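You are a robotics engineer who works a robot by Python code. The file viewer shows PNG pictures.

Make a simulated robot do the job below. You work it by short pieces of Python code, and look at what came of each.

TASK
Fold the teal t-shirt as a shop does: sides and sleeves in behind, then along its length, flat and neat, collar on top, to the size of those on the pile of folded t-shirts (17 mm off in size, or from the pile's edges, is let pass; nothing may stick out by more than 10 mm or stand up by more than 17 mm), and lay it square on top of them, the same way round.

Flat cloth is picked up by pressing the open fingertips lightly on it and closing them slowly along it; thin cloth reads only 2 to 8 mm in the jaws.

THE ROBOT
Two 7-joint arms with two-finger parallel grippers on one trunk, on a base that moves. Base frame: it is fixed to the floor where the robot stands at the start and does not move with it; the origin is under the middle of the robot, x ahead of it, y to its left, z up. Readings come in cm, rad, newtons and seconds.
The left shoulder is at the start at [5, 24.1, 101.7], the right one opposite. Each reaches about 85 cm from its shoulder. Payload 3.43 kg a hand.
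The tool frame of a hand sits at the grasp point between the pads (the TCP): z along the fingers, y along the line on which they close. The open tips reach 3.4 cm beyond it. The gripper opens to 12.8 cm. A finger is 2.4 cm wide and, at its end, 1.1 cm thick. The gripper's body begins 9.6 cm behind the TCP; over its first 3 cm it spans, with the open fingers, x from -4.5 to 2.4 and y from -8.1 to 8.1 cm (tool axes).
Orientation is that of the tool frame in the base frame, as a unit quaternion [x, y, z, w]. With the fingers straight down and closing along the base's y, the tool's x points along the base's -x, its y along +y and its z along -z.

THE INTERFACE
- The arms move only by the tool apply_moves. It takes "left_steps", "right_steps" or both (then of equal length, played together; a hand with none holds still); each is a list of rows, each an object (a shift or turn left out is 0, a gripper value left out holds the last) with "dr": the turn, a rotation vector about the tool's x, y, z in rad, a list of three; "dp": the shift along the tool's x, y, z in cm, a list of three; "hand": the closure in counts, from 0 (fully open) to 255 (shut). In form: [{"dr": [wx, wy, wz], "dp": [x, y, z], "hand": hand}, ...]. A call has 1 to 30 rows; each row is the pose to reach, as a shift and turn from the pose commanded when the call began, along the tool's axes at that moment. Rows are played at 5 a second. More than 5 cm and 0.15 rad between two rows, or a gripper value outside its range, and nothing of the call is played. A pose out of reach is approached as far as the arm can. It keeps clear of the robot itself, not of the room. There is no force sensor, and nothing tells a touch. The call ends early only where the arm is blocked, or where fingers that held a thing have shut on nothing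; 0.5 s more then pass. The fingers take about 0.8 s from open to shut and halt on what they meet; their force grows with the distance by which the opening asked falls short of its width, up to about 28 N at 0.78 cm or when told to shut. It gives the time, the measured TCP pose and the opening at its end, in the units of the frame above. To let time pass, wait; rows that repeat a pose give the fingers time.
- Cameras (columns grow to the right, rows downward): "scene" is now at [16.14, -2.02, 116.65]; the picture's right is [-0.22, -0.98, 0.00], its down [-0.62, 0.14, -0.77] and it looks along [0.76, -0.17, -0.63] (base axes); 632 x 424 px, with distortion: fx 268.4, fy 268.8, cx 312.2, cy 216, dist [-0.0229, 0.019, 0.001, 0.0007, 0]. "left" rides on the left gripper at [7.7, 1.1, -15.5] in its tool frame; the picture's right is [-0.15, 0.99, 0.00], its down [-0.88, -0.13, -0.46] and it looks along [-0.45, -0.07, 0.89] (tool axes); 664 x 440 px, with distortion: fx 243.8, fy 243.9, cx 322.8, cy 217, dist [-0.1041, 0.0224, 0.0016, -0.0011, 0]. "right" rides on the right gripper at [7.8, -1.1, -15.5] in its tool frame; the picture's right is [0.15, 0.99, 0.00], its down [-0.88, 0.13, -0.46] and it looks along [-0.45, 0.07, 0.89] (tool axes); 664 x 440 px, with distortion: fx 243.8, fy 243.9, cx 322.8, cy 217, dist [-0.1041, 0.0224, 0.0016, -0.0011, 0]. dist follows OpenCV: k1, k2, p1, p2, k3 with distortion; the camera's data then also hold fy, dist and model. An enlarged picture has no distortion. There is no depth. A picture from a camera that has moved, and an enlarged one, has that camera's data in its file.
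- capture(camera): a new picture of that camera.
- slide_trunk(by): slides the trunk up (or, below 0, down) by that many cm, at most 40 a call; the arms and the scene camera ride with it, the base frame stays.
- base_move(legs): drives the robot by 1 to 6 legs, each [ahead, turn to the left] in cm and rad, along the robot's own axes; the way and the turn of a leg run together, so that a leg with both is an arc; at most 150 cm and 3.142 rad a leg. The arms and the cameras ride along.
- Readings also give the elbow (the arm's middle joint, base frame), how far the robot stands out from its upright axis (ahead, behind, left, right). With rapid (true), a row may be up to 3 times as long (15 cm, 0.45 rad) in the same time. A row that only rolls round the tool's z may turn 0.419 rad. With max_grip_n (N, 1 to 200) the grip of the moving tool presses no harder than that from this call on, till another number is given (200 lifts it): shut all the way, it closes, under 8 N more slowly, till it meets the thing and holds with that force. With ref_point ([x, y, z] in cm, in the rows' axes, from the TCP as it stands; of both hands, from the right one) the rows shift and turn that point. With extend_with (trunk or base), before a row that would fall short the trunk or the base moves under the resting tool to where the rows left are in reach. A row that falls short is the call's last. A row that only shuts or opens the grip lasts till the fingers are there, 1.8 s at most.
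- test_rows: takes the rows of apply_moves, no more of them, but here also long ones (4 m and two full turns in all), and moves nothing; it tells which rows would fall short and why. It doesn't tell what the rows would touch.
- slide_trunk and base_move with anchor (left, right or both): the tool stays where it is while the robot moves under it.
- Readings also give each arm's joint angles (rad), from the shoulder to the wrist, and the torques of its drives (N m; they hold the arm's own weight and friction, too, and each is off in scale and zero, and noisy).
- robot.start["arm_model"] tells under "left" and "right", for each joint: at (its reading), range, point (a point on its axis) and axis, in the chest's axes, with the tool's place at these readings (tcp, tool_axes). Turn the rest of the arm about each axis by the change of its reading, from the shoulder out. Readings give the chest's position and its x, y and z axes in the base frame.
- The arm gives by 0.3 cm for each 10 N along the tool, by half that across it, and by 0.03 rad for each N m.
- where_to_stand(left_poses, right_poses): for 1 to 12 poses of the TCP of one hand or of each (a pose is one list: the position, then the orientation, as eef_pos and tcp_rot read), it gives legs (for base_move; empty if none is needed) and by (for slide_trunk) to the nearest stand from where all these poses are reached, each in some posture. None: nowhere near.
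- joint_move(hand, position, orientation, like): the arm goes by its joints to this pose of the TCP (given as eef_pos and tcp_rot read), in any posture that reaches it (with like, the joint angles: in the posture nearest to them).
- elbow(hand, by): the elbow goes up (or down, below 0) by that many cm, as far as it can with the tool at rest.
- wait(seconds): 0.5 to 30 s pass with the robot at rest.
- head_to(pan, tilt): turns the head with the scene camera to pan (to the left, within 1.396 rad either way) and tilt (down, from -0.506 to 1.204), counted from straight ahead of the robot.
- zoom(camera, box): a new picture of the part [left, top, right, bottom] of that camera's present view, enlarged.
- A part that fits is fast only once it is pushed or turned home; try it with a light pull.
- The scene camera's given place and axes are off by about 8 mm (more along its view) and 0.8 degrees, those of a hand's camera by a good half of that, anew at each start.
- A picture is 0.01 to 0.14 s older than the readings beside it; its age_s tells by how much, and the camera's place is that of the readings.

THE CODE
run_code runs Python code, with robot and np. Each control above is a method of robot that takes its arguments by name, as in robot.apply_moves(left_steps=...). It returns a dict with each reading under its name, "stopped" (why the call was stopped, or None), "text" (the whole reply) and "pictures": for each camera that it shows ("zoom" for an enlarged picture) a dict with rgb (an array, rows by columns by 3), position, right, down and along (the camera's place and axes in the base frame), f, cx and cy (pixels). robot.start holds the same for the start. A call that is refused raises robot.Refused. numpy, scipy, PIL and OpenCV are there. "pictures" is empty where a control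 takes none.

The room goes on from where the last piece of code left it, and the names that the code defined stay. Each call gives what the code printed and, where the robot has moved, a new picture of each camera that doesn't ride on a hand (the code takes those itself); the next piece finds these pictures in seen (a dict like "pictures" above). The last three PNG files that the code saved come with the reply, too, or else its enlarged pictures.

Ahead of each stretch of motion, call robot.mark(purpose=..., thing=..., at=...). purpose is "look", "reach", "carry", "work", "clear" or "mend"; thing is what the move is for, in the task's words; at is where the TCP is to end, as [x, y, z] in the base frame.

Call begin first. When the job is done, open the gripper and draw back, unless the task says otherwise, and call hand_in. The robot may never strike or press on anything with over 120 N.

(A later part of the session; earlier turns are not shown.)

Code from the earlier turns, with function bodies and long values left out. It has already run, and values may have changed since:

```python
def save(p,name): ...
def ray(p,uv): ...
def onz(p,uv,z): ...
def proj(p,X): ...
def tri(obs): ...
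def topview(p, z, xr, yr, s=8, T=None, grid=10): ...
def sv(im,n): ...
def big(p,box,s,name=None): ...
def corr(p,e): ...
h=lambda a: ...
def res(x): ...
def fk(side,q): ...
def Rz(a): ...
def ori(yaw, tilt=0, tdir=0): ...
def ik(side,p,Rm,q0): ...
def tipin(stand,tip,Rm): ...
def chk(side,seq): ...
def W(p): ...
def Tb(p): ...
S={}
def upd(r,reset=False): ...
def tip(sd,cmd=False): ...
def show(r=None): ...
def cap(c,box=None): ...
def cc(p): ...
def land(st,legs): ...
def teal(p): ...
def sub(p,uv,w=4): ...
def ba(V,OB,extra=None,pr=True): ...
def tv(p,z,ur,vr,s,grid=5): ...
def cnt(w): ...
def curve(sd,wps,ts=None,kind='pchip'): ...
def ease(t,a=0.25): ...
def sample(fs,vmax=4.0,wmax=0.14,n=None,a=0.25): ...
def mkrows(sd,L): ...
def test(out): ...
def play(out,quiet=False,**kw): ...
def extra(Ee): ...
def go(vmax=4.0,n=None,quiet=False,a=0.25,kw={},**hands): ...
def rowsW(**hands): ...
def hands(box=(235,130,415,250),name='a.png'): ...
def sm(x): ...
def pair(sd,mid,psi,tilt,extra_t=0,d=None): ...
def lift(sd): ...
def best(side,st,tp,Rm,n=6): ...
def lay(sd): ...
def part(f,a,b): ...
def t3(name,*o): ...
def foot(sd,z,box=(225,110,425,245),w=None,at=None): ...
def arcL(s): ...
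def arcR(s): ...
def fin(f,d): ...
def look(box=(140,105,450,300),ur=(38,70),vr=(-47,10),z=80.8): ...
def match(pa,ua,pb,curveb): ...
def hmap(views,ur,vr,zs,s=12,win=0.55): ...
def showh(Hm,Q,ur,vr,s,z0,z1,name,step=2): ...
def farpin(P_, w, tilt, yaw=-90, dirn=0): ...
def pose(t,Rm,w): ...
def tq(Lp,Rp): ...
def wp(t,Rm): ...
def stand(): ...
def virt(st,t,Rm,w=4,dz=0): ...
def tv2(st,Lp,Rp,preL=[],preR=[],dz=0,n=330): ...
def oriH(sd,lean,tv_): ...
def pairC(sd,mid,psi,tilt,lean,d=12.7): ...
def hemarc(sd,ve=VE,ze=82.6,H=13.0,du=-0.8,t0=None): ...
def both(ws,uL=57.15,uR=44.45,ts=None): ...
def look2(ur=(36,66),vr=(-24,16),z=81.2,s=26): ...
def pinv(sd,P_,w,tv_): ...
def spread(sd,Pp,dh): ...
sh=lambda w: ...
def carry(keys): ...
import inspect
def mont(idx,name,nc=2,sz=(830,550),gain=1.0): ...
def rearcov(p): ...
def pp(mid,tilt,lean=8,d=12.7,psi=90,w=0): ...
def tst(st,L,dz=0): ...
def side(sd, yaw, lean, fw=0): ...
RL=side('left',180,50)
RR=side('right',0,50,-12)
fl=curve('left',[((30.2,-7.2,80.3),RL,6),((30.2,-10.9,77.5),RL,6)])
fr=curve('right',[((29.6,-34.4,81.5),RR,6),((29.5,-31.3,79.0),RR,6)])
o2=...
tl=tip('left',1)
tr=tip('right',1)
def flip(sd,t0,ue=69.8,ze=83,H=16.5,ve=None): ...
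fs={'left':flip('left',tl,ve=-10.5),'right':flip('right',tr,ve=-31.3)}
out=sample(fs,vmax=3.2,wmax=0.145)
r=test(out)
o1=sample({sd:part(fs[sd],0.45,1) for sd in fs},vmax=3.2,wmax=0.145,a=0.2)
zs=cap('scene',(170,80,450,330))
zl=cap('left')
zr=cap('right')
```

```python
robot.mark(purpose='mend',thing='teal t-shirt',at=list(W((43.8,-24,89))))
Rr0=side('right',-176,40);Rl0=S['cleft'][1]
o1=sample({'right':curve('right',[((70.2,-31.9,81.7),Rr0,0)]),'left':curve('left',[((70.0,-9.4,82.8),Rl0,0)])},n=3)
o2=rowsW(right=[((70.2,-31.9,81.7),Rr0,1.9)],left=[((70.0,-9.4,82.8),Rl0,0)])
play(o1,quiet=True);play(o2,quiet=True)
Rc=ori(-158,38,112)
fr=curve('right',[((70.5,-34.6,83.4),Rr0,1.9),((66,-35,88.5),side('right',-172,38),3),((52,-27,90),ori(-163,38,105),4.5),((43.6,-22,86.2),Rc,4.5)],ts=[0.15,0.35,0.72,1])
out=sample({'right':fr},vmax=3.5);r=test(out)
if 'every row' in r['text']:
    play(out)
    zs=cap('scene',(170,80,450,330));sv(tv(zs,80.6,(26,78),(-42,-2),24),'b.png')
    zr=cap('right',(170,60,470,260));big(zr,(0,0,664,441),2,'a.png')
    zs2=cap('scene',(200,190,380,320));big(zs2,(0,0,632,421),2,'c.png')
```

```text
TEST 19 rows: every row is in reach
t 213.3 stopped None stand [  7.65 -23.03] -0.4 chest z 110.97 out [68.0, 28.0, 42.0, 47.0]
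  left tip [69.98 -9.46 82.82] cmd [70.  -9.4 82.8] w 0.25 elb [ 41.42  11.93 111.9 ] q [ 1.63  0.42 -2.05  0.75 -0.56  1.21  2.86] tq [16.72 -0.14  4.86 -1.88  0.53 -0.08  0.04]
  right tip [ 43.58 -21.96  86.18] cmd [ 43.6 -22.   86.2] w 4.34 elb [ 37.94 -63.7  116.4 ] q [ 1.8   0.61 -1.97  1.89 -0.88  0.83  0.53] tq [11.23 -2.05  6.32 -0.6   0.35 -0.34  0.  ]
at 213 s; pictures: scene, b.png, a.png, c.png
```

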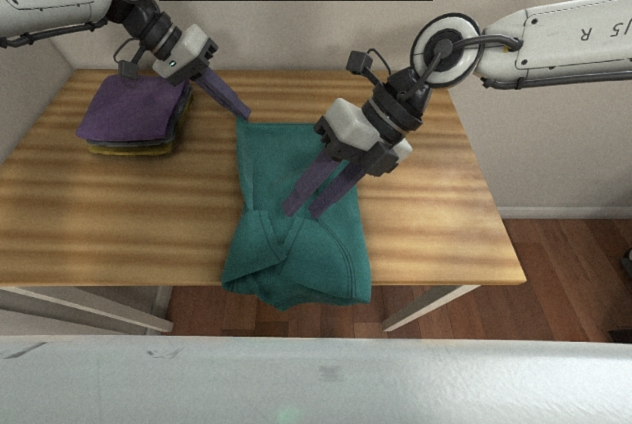

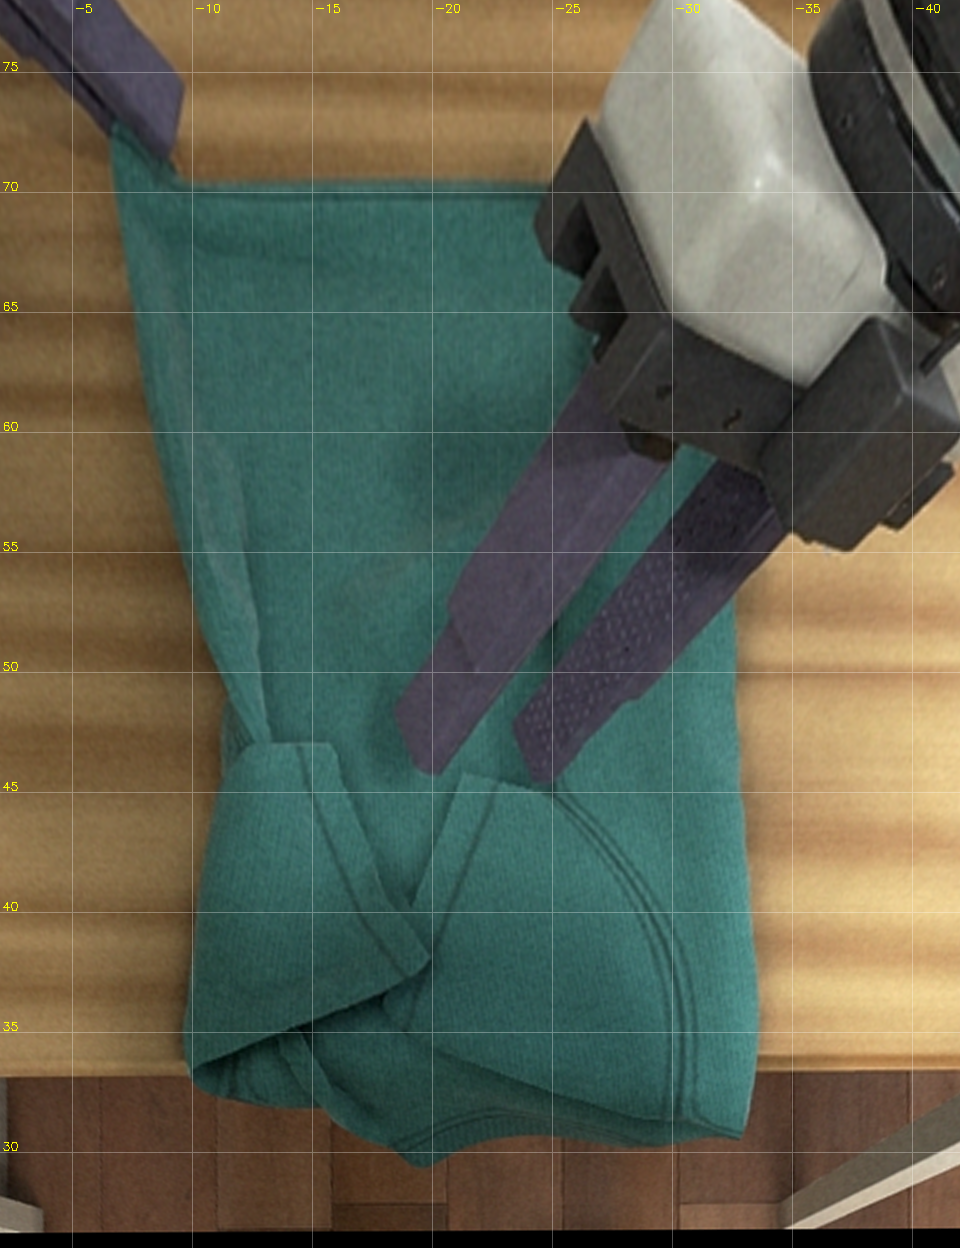

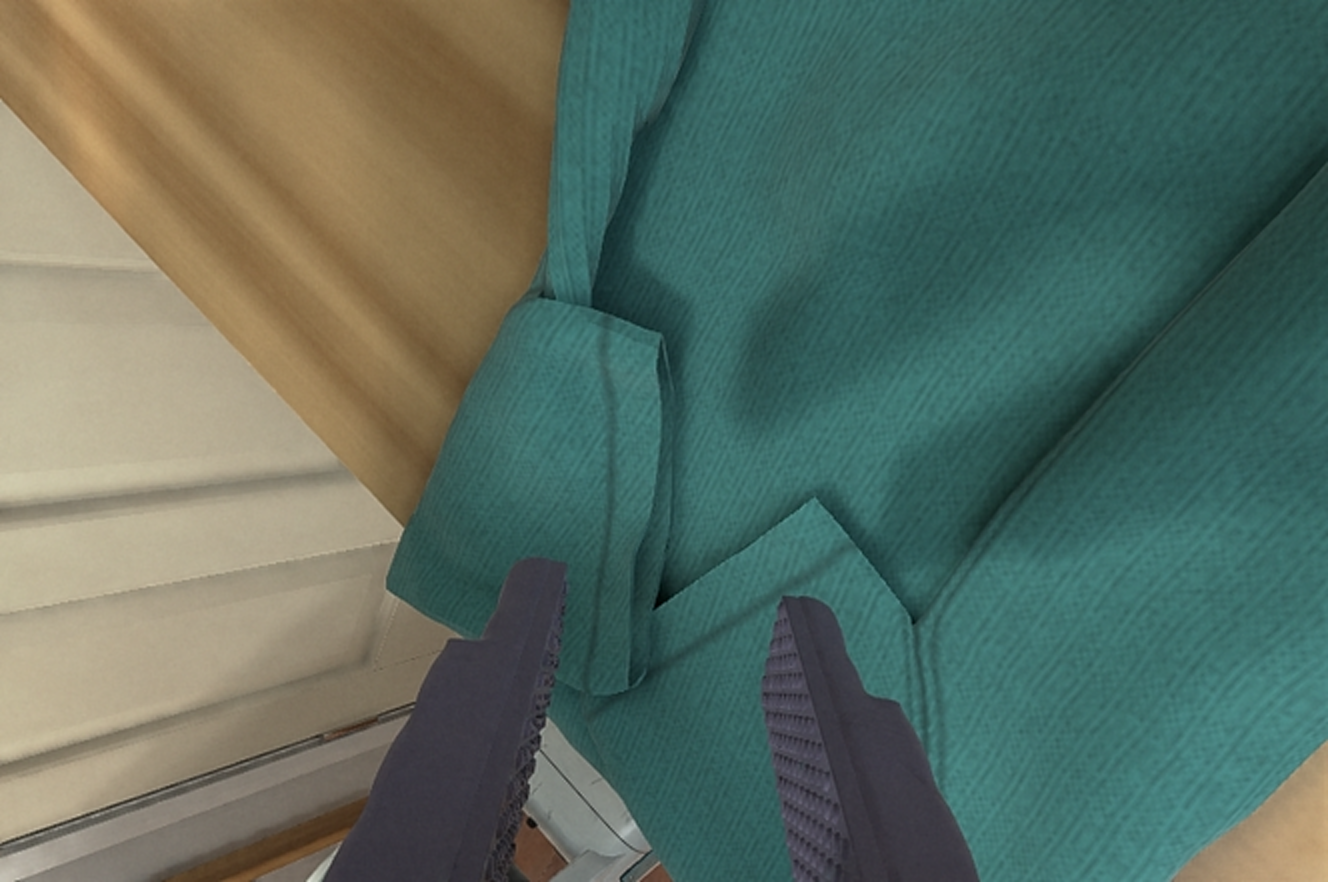

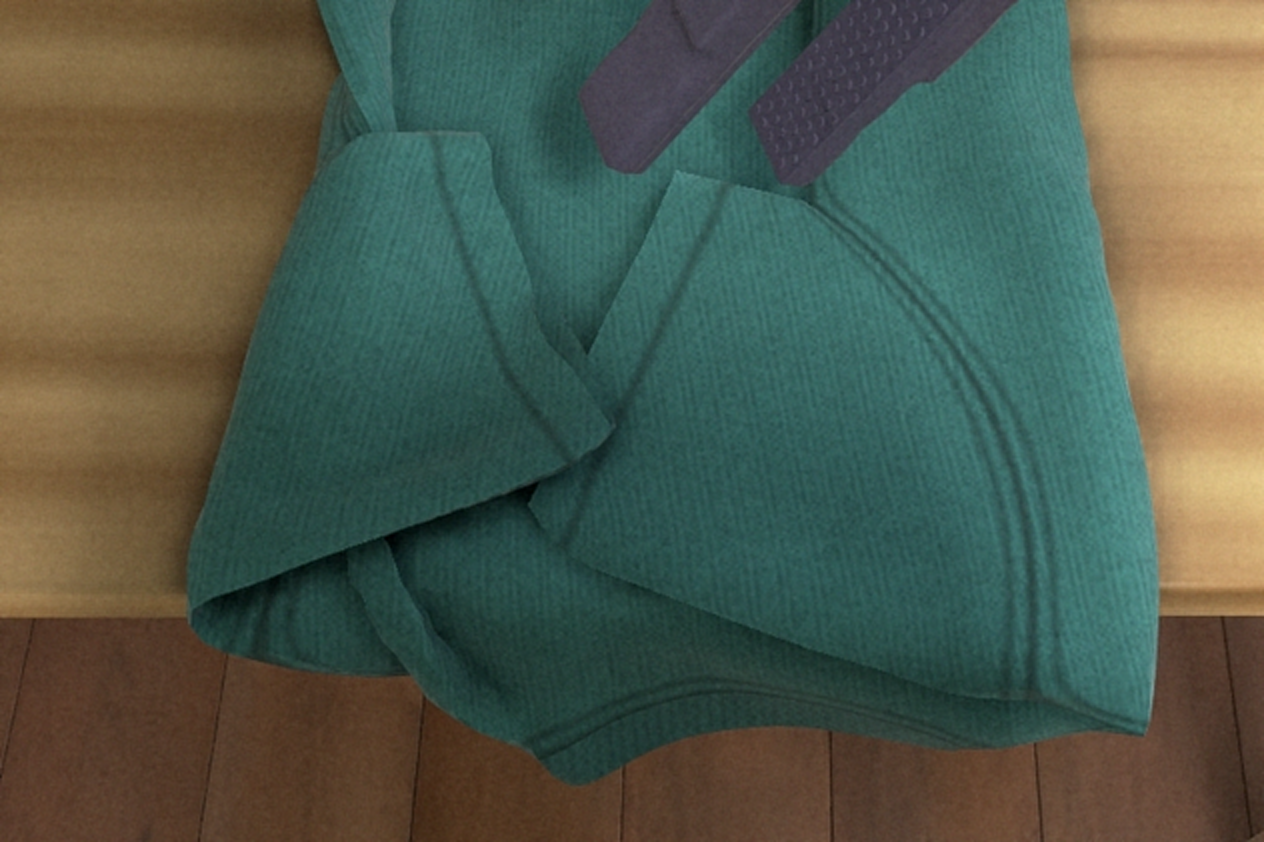

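```python
for nm,a,b in [('cuff far',(660,335),(487,135)),('cuff near',(630,690),(610,432)),('rsl far',(816,498),(676,171)),('r armpit',(914,622),(806,202)),('l armpit',(541,297),(358,134)),('l sh',(388,585),(190,610))]:
    X,e=tri([(cc(zr),h(a)),(cc(zs2),h(b))]);print(nm,Tb(X),e)
zl=cap('left',(60,0,400,260));big(zl,(0,0,664,441),2,'a.png')
pr=cap('right');big(pr,(0,0,664,440),2,'b.png')
```

```text
cuff far [ 46.48 -15.93  81.51] [0.2, 0.2]
cuff near [ 37.78 -19.89  81.24] [0.06, 0.06]
rsl far [ 45.7  -21.27  80.78] [0.07, 0.07]
r armpit [ 44.88 -24.91  80.5 ] [0.04, 0.04]
l armpit [ 45.69 -12.84  82.64] [0.03, 0.03]
l sh [ 33.21 -10.06  81.19] [0.07, 0.07]
at 213 s; pictures: a.png, b.png
```

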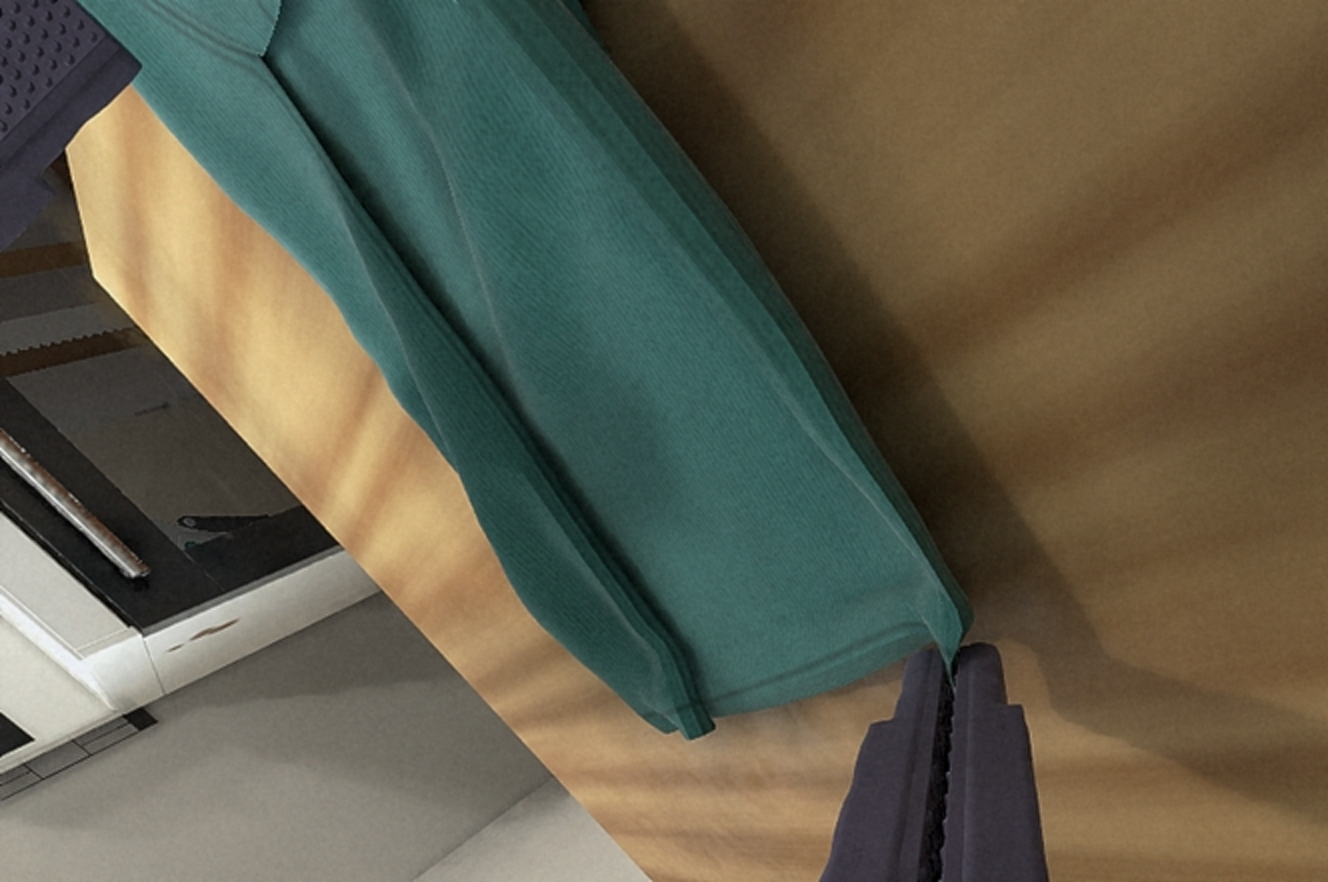

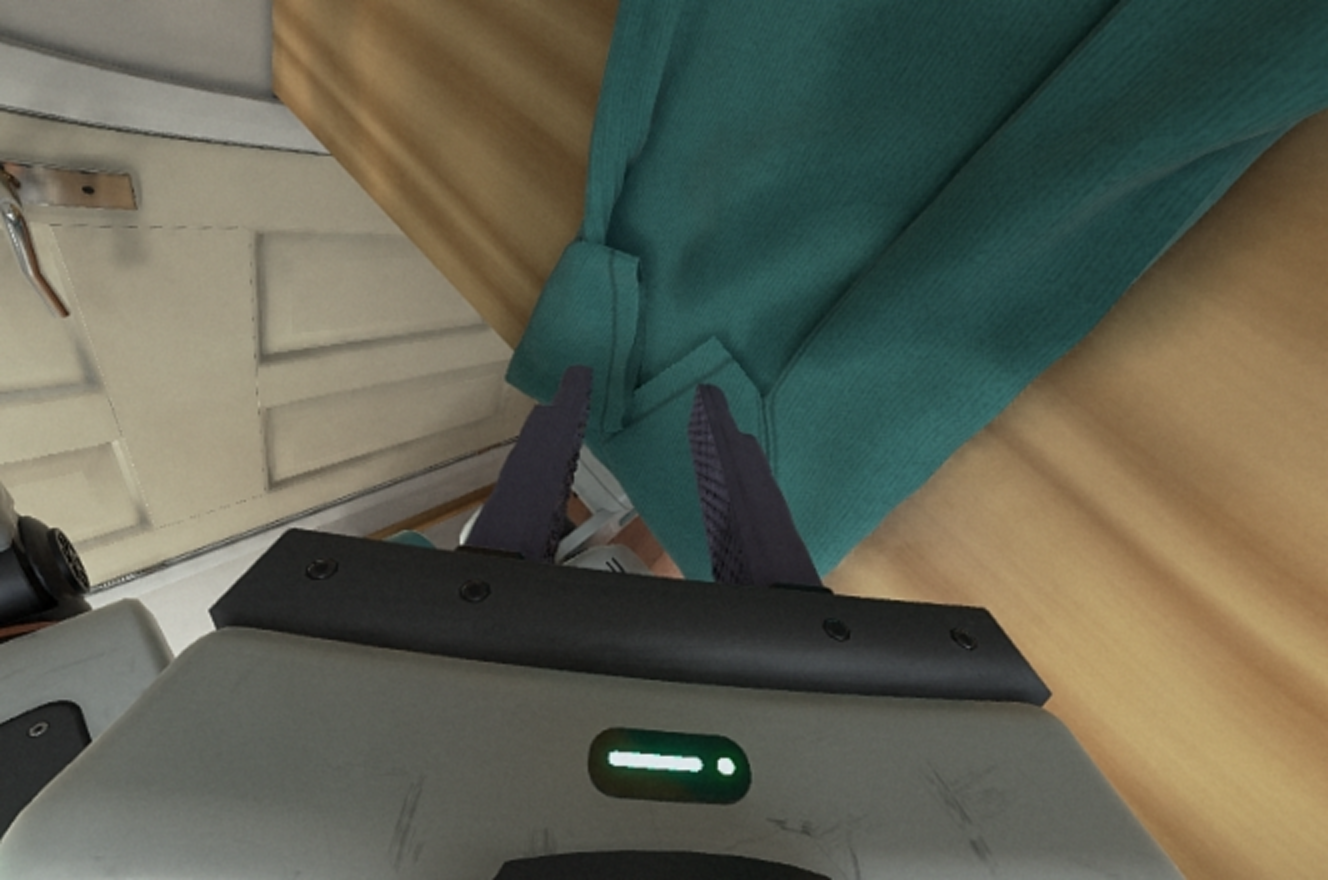

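```python
def lowtip(Pl,Rm,w):
    y=Rm[:,1]*(-1 if Rm[2,1]>0 else 1)   # towards the lower finger
    return np.array(Pl,float)-y*w/2,Rm,w
print('hemR',Tb(onz(cc(zl),[h((668,730)),h((700,738)),h((715,728))],80.3)[0]),Tb(onz(cc(zl),[h((715,728))],80.8)[0]))
robot.mark(purpose='mend',thing='teal t-shirt',at=list(W((43.4,-17.6,84.4))))
fr=curve('right',[lowtip((43.9,-18.9,81.6),Rc,4.5),lowtip((43.6,-18.0,81.0),Rc,4.5),lowtip((42.8,-16.0,81.0),Rc,4.5)],ts=[0.5,0.68,1])
out=sample({'right':fr},vmax=1.3)
o2=rowsW(right=[lowtip((42.75,-15.8,81.2),Rc,3),lowtip((42.7,-15.7,81.5),Rc,1.5),lowtip((42.65,-15.6,81.8),Rc,0),lowtip((42.65,-15.6,81.8),Rc,0)])
r=test({'right':out['right']+o2['right']})
if 'every row' in r['text']:
    play(out,quiet=True);play(o2)
    zr=cap('right',(220,90,420,250));big(zr,(0,0,664,441),2,'a.png')
    zs2=cap('scene',(200,190,380,320));big(zs2,(0,0,632,421),2,'c.png')
    for yw,ln in ((340,-15),(320,-15),(300,-15),(340,0)):
        print(yw,ln,robot.test_rows(left_steps=mkrows('left',[pose((70,-15,87.6),side('left',(340+yw)/2,10),0),pose((70.3,-21.6,81.5),side('left',yw,ln),0)]))['text'][:200])
```

```text
hemR [ 70.68 -34.47  80.3 ] [ 70.86 -28.53  80.8 ]
TEST 17 rows: every row is in reach
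t 217.1 stopped None stand [  7.65 -23.03] -0.4 chest z 110.97 out [68.0, 28.0, 42.0, 41.0]
  left tip [69.99 -9.45 82.82] cmd [70.  -9.4 82.8] w 0.25 elb [ 41.42  11.93 111.9 ] q [ 1.63  0.42 -2.05  0.75 -0.56  1.21  2.86] tq [16.91 -0.08  4.99 -2.16  0.54 -0.03  0.04]
  right tip [ 42.68 -15.57  81.81] cmd [ 42.65 -15.6   81.8 ] w 0.25 elb [ 41.21 -57.7  114.4 ] q [ 1.72  0.4  -2.    1.81 -0.95  0.69  0.63] tq [11.93 -0.79  6.4  -0.58  0.24 -0.31 -0.1 ]
340 -15 left hand would fall short: row 1, 2 (row 1: joint 3, 7 at its end (1 is at the shoulder); short by 2.5 cm and 0.122 rad; no clear posture reaches the last pose from here; it does with the base 10.0 c
320 -15 left hand would fall short: row 2 (row 2: joint 4 at its end (1 is at the shoulder); short by 5.5 cm and 0.244 rad; no clear posture reaches the last pose from here; it does with the base 10.0 cm ahea
300 -15 left hand would fall short: row 2 (row 2: the arm is stretched; short by 5.8 cm and 0.314 rad; no clear posture reaches the last pose from here; it does with the base 10.0 cm ahead and 0.0 to the left
340 0 left hand would fall short: row 1, 2 (row 1: joint 3, 7 at its end (1 is at the shoulder); short by 2.5 cm and 0.122 rad; no clear posture reaches the last pose from here; it does with the base 10.0 c
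at 217 s; pictures: scene, a.png, c.png
```

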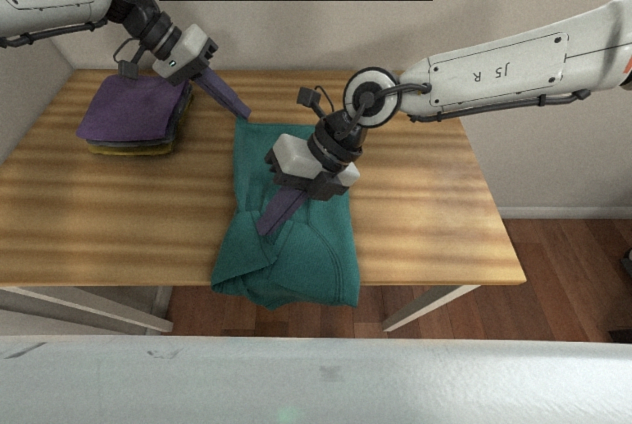

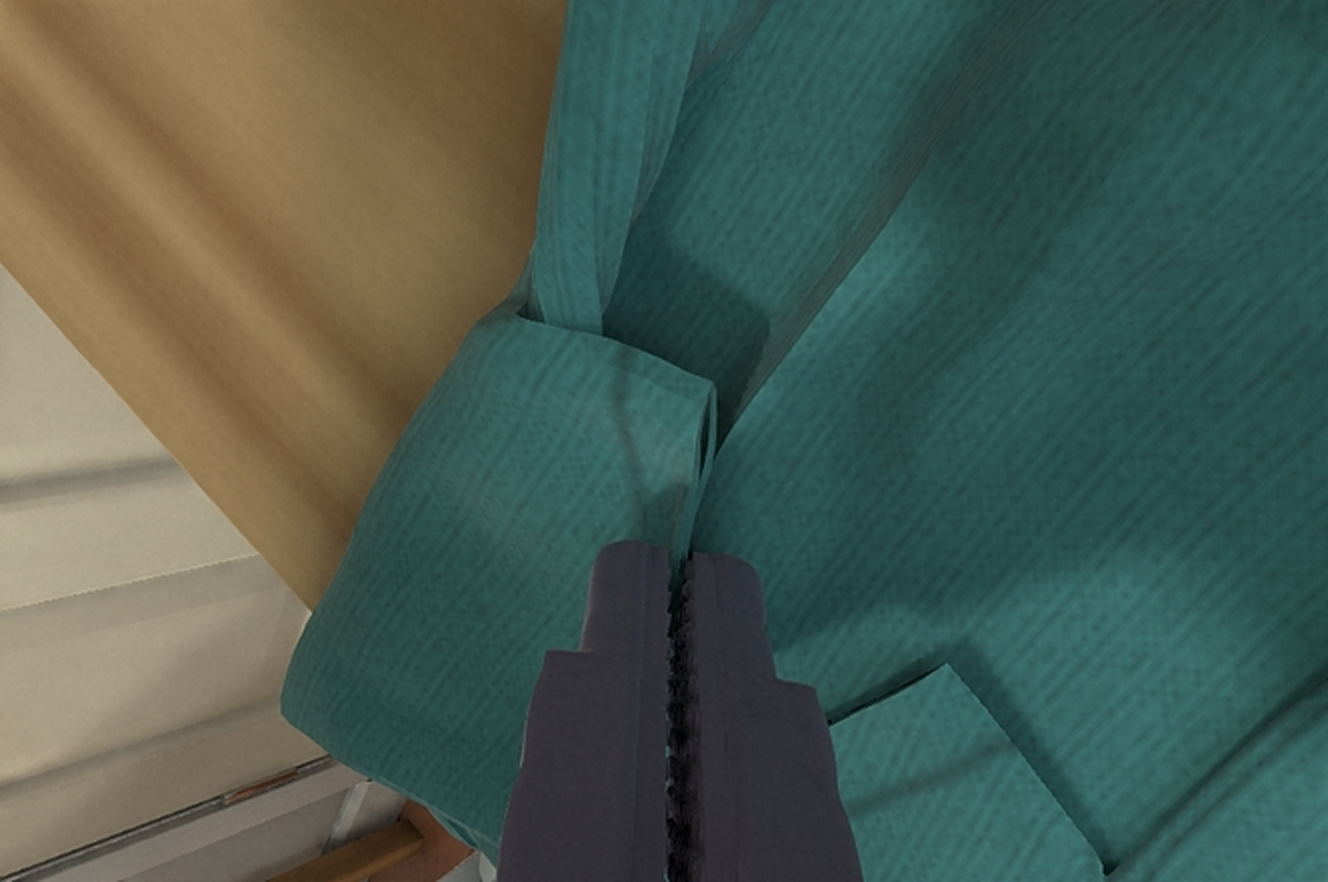

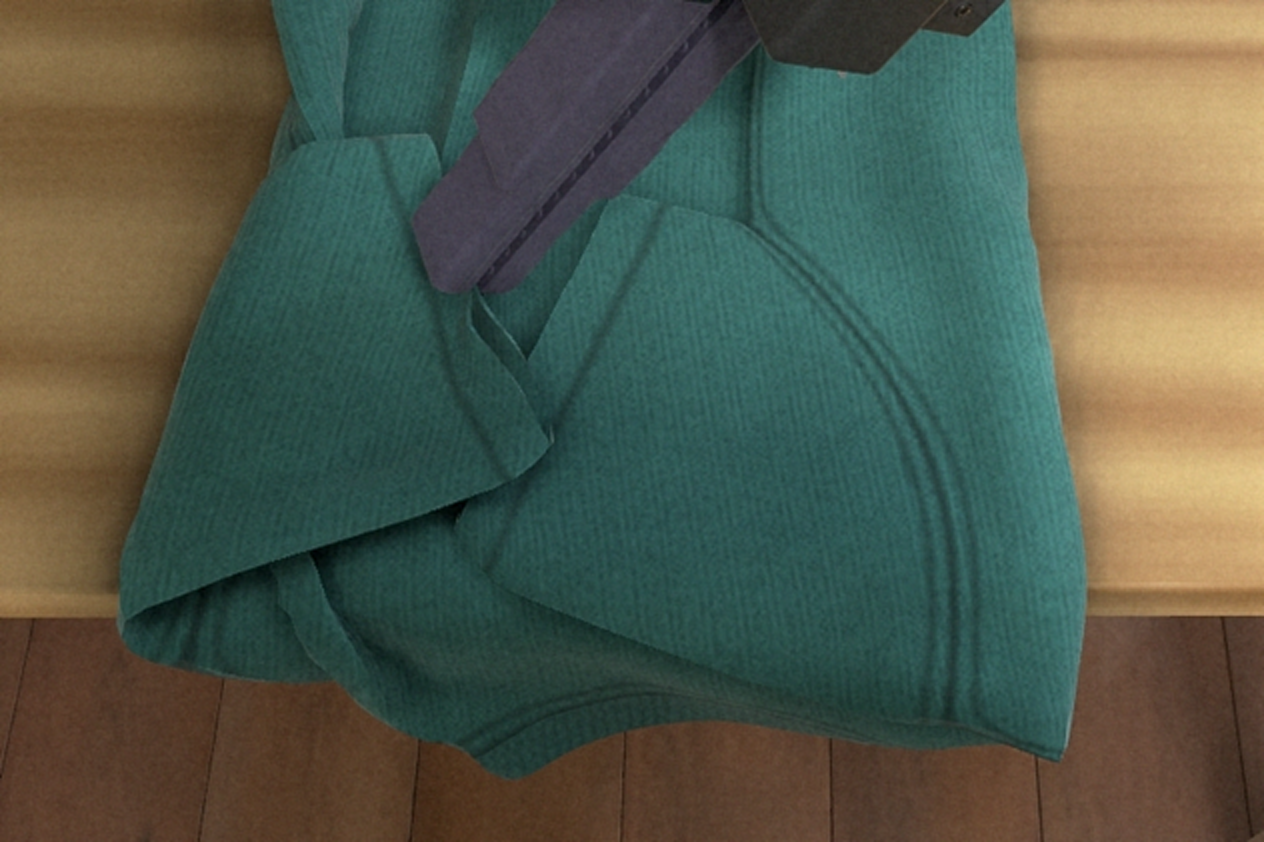

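```python
for yw,ln,fw in ((330,0,15),(320,0,15),(310,0,15),(320,-10,22),(300,-10,20),(330,10,10),(320,10,10),(335,-15,30)):
    print(yw,ln,fw,robot.test_rows(left_steps=mkrows('left',[pose((70,-15,87.6),side('left',(340+yw)/2-5,(35+ln)/2,fw*.6),0),pose((70.3,-21.6,81.7),side('left',yw,ln,fw),0)]))['text'][:130])
zl=cap('left',(60,0,400,260));big(zl,(0,0,664,441),2,'a.png')
pr=cap('right');big(pr,(0,0,664,440),2,'b.png')
```

```text
330 0 15 left hand would fall short: row 2 (row 2: joint 3, 7 at its end (1 is at the shoulder); short by 7.5 cm and 0.244 rad; another pos
320 0 15 left hand would fall short: row 2 (row 2: joint 3, 7 at its end (1 is at the shoulder); short by 5.1 cm and 0.175 rad; another pos
310 0 15 left hand would fall short: row 2 (row 2: joint 3, 7 at its end (1 is at the shoulder); short by 0.8 cm and 0.035 rad; another pos
320 -10 22 left hand would fall short: row 2 (row 2: joint 3, 7 at its end (1 is at the shoulder); short by 9.3 cm and 0.419 rad; another pos
300 -10 20 left hand would fall short: row 2 (row 2: joint 3, 7 at its end (1 is at the shoulder); short by 3.4 cm and 0.175 rad; another pos
330 10 10 left hand would fall short: row 2 (row 2: joint 3, 7 at its end (1 is at the shoulder); short by 3.1 cm and 0.087 rad; another pos
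320 10 10 every row is in reach
335 -15 30 left hand would fall short: row 1, 2 (row 1: joint 3, 7 at its end (1 is at the shoulder); short by 2.8 cm and 0.175 rad; another
at 217 s; pictures: scene, a.png, b.png
```

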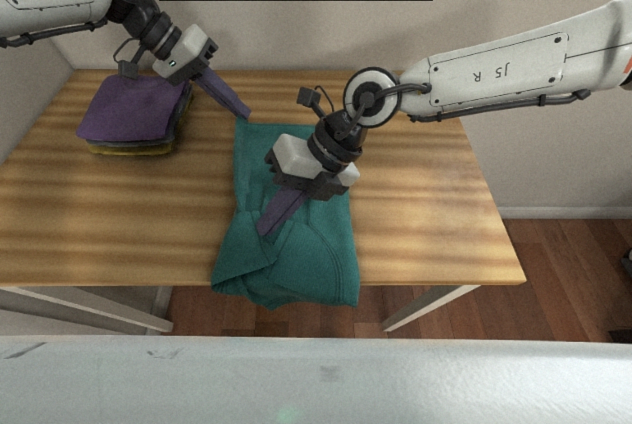

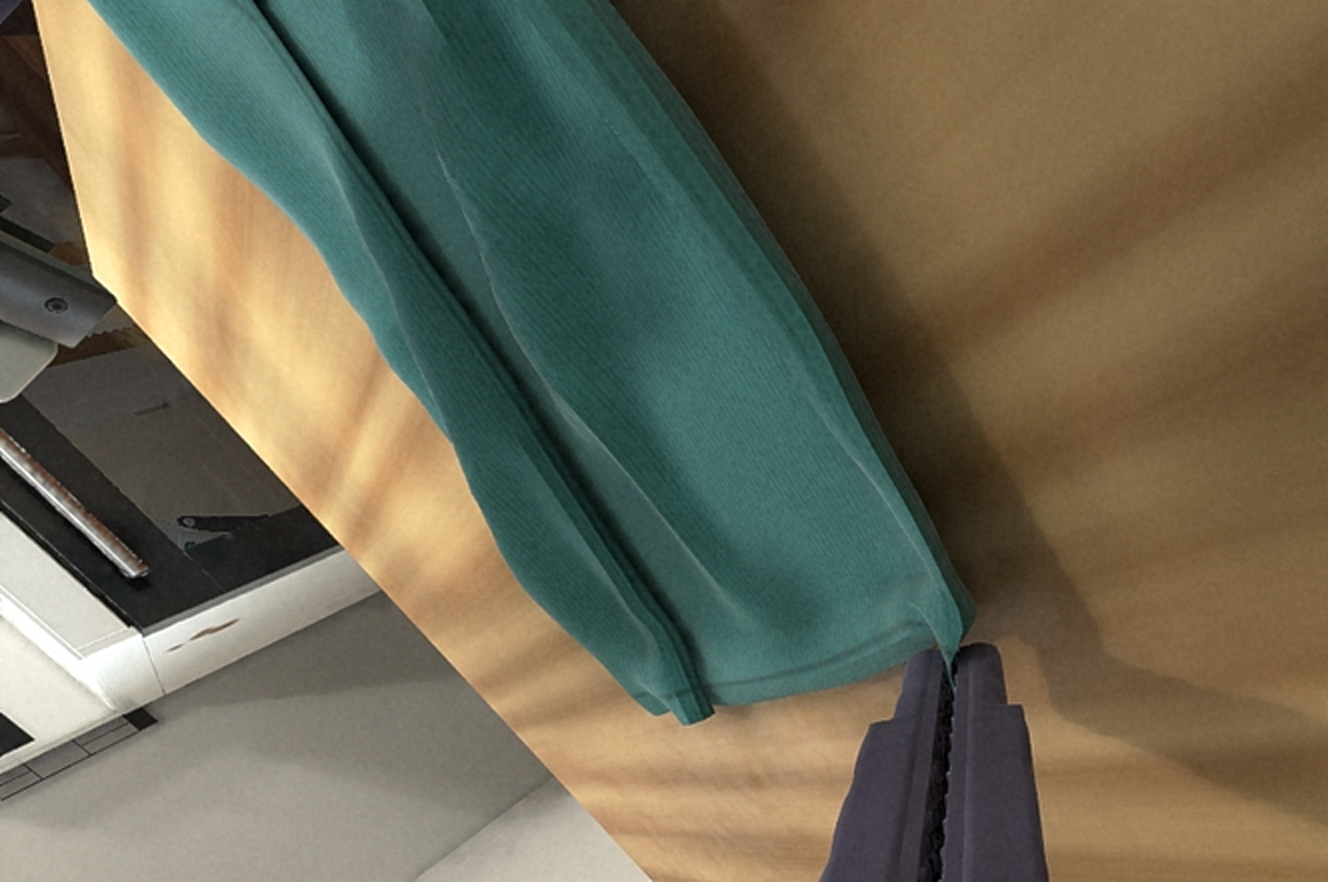

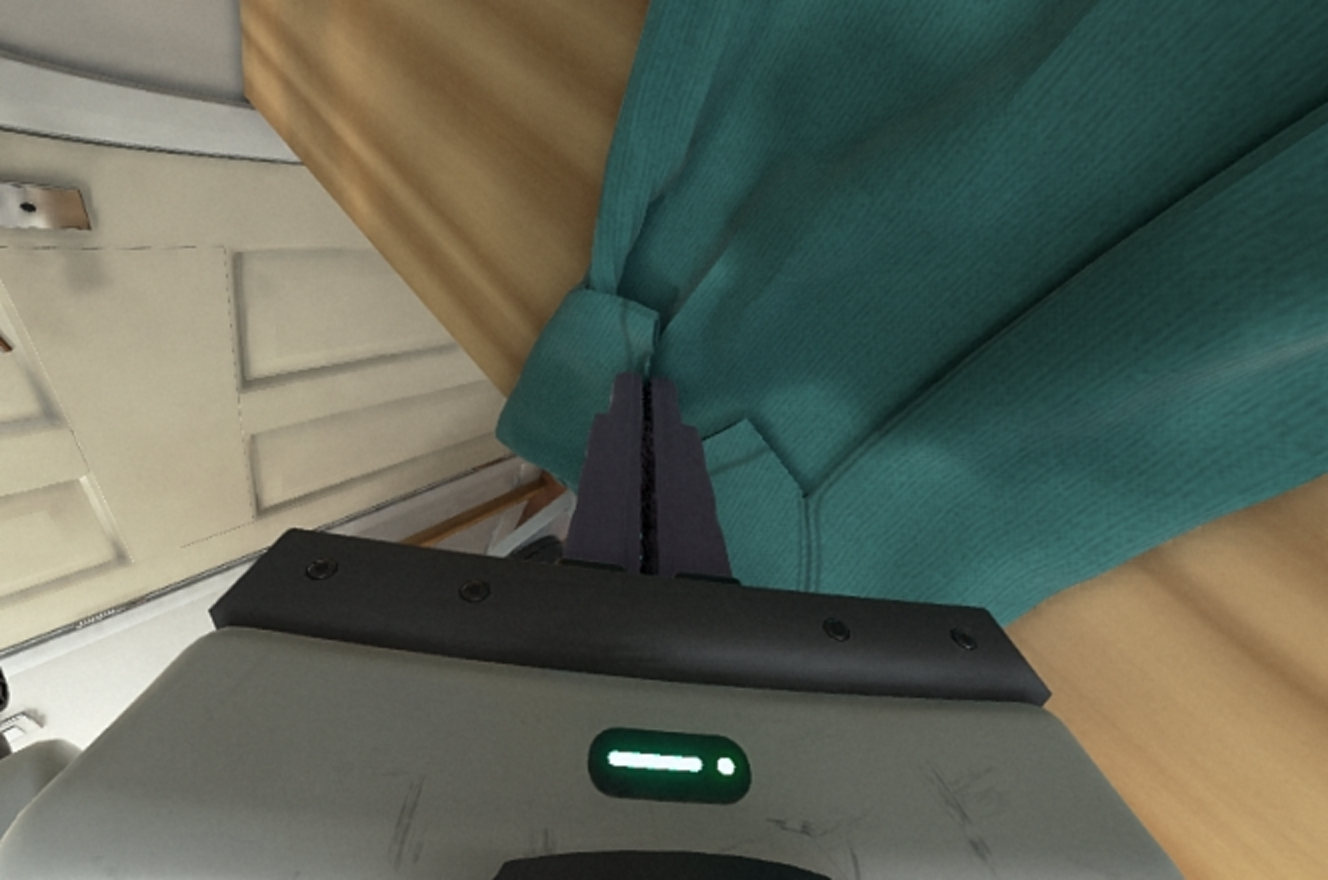

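```python
robot.mark(purpose='mend',thing='teal t-shirt',at=list(W((41.3,-25,86))))
fl=curve('left',[((70.1,-10.6,85.8),side('left',334,30,3),0),((70.1,-14.8,87.2),side('left',326,22,6),0),((70.2,-18.8,85.6),side('left',321,14,9),0),((70.2,-20.6,83.2),side('left',318,10,10),0)],ts=[0.3,0.55,0.8,1])
fr=curve('right',[((42.2,-14.8,87.3),ori(-160,25,110),0),((41.7,-16.8,90.6),ori(-162,22,108),0),((41.4,-22,88.2),ori(-164,32,106),0),((41.2,-24.8,84),ori(-166,42,104),0)],ts=[0.3,0.55,0.8,1])
out=sample({'left':fl,'right':fr},vmax=2.0);r=test(out)
if 'every row' in r['text']:
    play(out)
    zs=cap('scene',(170,80,450,330));sv(tv(zs,80.6,(26,78),(-42,-2),24),'b.png')
    pl=cap('left');pr=cap('right');sv(np.hstack([pl['rgb'],pr['rgb']]),'a.png')
    zs2=cap('scene',(200,190,380,320));big(zs2,(0,0,632,421),2,'c.png')
```

```text
TEST 20 rows: every row is in reach
t 221.9 stopped None stand [  7.65 -23.03] -0.4 chest z 110.83 out [67.0, 28.0, 31.0, 52.0]
  left tip [ 70.2  -20.62  83.2 ] cmd [ 70.2 -20.6  83.2] w 0.22 elb [ 42.25   0.19 119.5 ] q [ 1.9   0.02 -2.38  0.98 -0.75  0.93  3.02] tq [16.39  1.67  4.13 -3.9   0.04 -0.22 -0.09]
  right tip [ 41.19 -24.78  83.98] cmd [ 41.2 -24.8  84. ] w 0.25 elb [ 34.82 -68.03 115.4 ] q [ 1.81  0.79 -2.09  2.08 -0.95  0.64  0.59] tq [10.9  -2.5   5.88  0.    0.41 -0.28  0.03]
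at 222 s; pictures: scene, b.png, a.png, c.png
```

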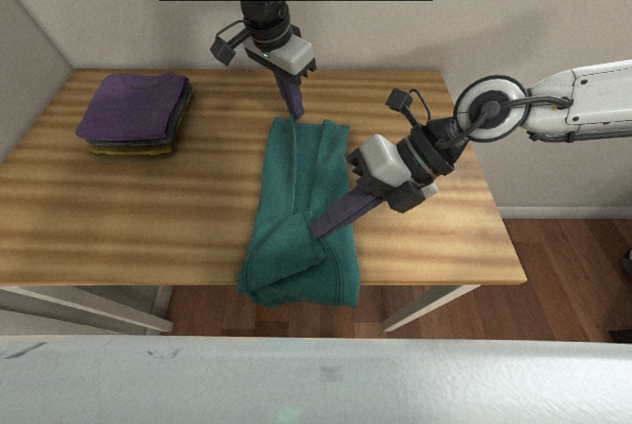

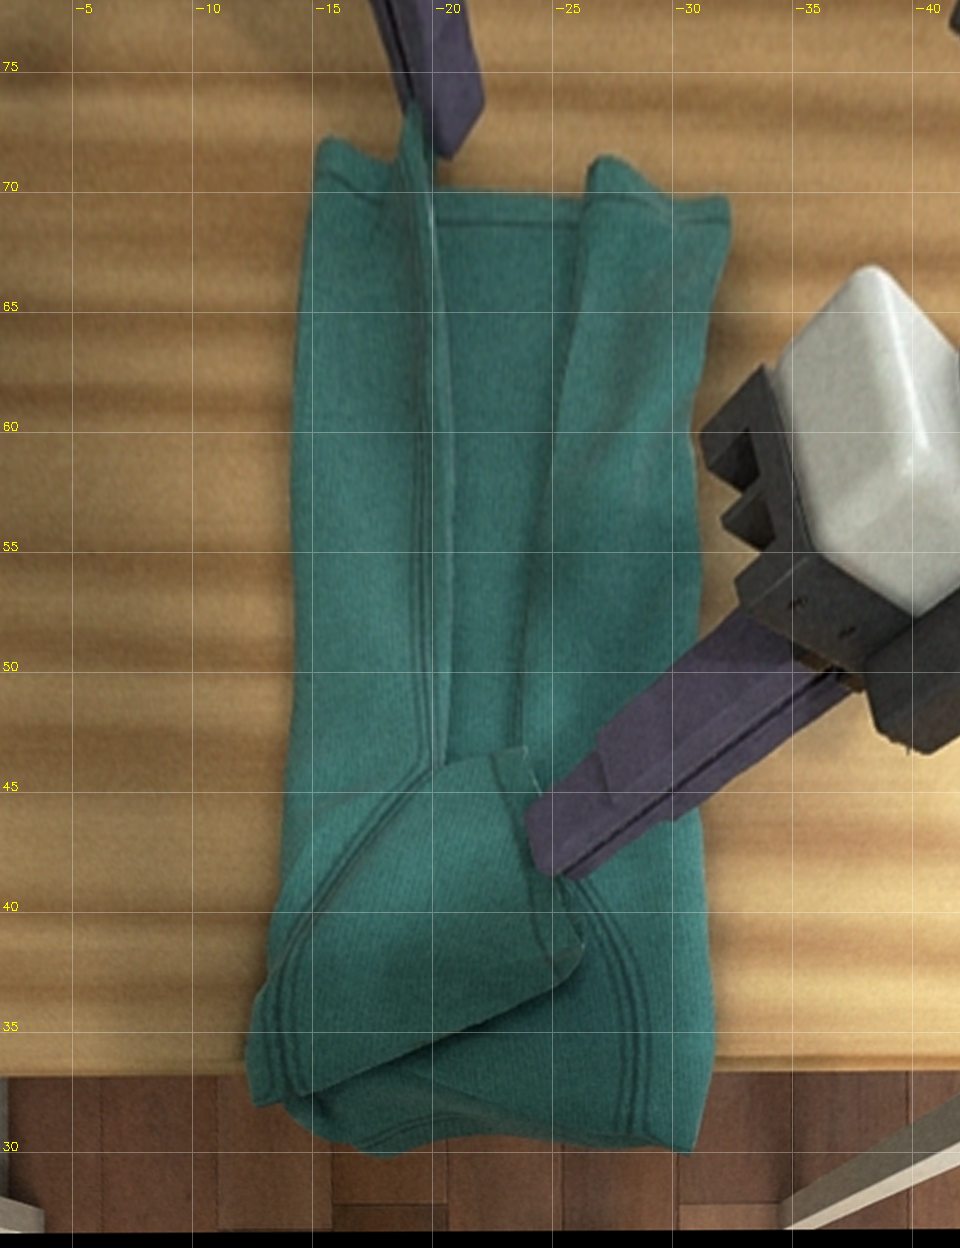

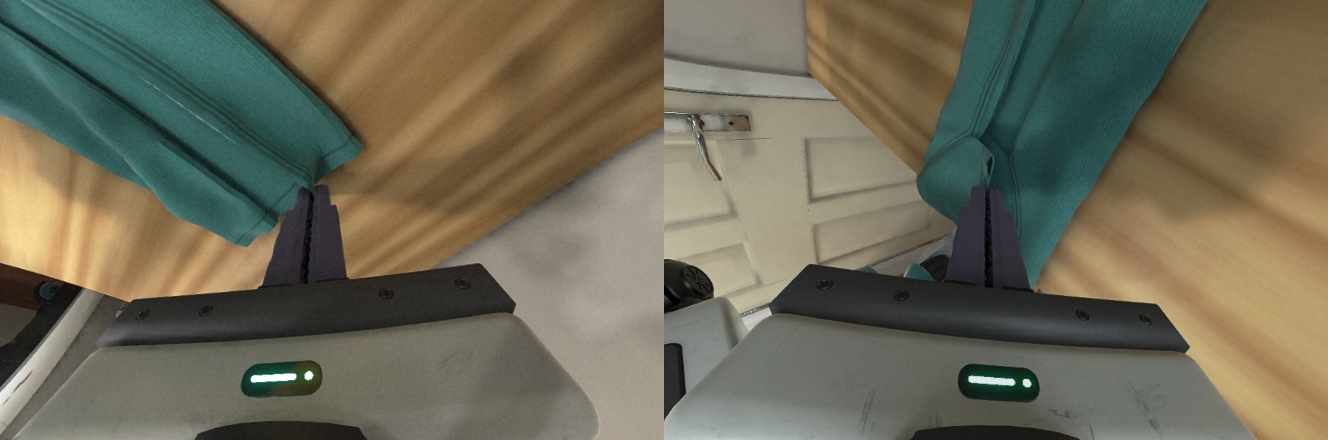

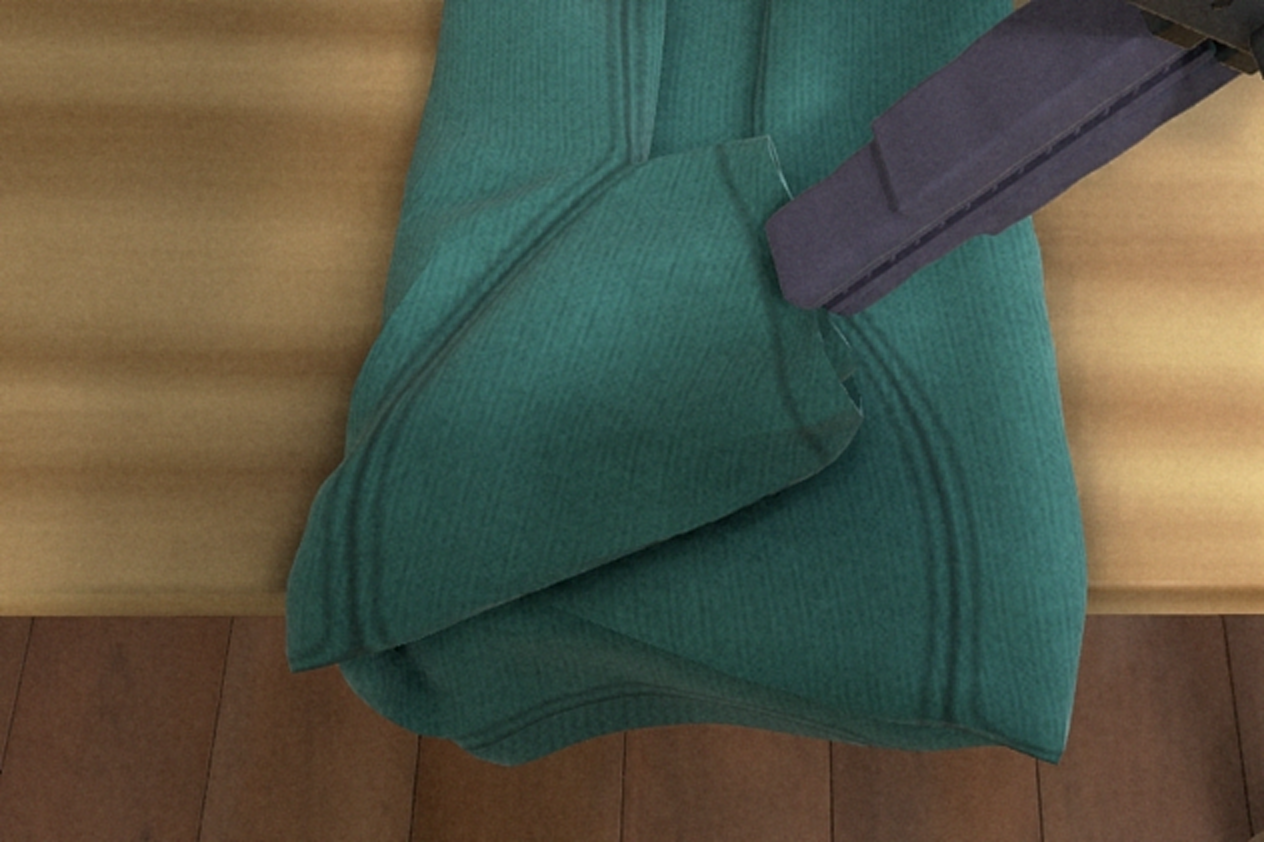

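```python
zr=cap('right',(230,90,400,260));big(zr,(0,0,664,441),2,'a.png')
zs3=cap('scene',(228,250,318,312));im=big(zs3,(0,0,632,421),2);sv(np.clip(im*1.6,0,255).astype(np.uint8),'c.png')
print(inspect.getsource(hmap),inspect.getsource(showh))
```

```text
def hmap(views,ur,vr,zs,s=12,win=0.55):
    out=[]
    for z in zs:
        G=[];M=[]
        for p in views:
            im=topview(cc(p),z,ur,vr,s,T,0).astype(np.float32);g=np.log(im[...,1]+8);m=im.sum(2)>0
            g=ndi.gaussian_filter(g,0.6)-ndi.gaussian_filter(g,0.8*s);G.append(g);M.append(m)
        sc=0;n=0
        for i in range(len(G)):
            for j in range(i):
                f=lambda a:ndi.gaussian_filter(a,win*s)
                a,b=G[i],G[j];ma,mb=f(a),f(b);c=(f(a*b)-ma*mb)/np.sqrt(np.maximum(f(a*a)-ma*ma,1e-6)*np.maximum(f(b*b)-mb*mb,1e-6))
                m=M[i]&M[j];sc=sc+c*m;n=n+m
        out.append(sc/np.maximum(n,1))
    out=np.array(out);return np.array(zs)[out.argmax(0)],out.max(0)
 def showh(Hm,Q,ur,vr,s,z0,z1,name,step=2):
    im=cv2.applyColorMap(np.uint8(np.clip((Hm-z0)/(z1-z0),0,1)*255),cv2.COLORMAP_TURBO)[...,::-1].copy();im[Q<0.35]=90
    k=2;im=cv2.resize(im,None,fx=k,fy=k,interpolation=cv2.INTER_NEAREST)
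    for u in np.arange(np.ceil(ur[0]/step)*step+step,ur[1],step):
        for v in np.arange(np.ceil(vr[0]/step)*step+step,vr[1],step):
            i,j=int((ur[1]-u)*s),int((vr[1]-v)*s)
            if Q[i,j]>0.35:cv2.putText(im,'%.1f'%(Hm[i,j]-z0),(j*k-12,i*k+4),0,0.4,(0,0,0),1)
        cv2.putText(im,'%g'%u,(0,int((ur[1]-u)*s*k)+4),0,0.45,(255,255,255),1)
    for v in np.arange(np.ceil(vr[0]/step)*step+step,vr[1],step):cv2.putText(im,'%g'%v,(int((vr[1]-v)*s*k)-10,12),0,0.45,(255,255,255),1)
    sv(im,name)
at 222 s; pictures: a.png, c.png
```

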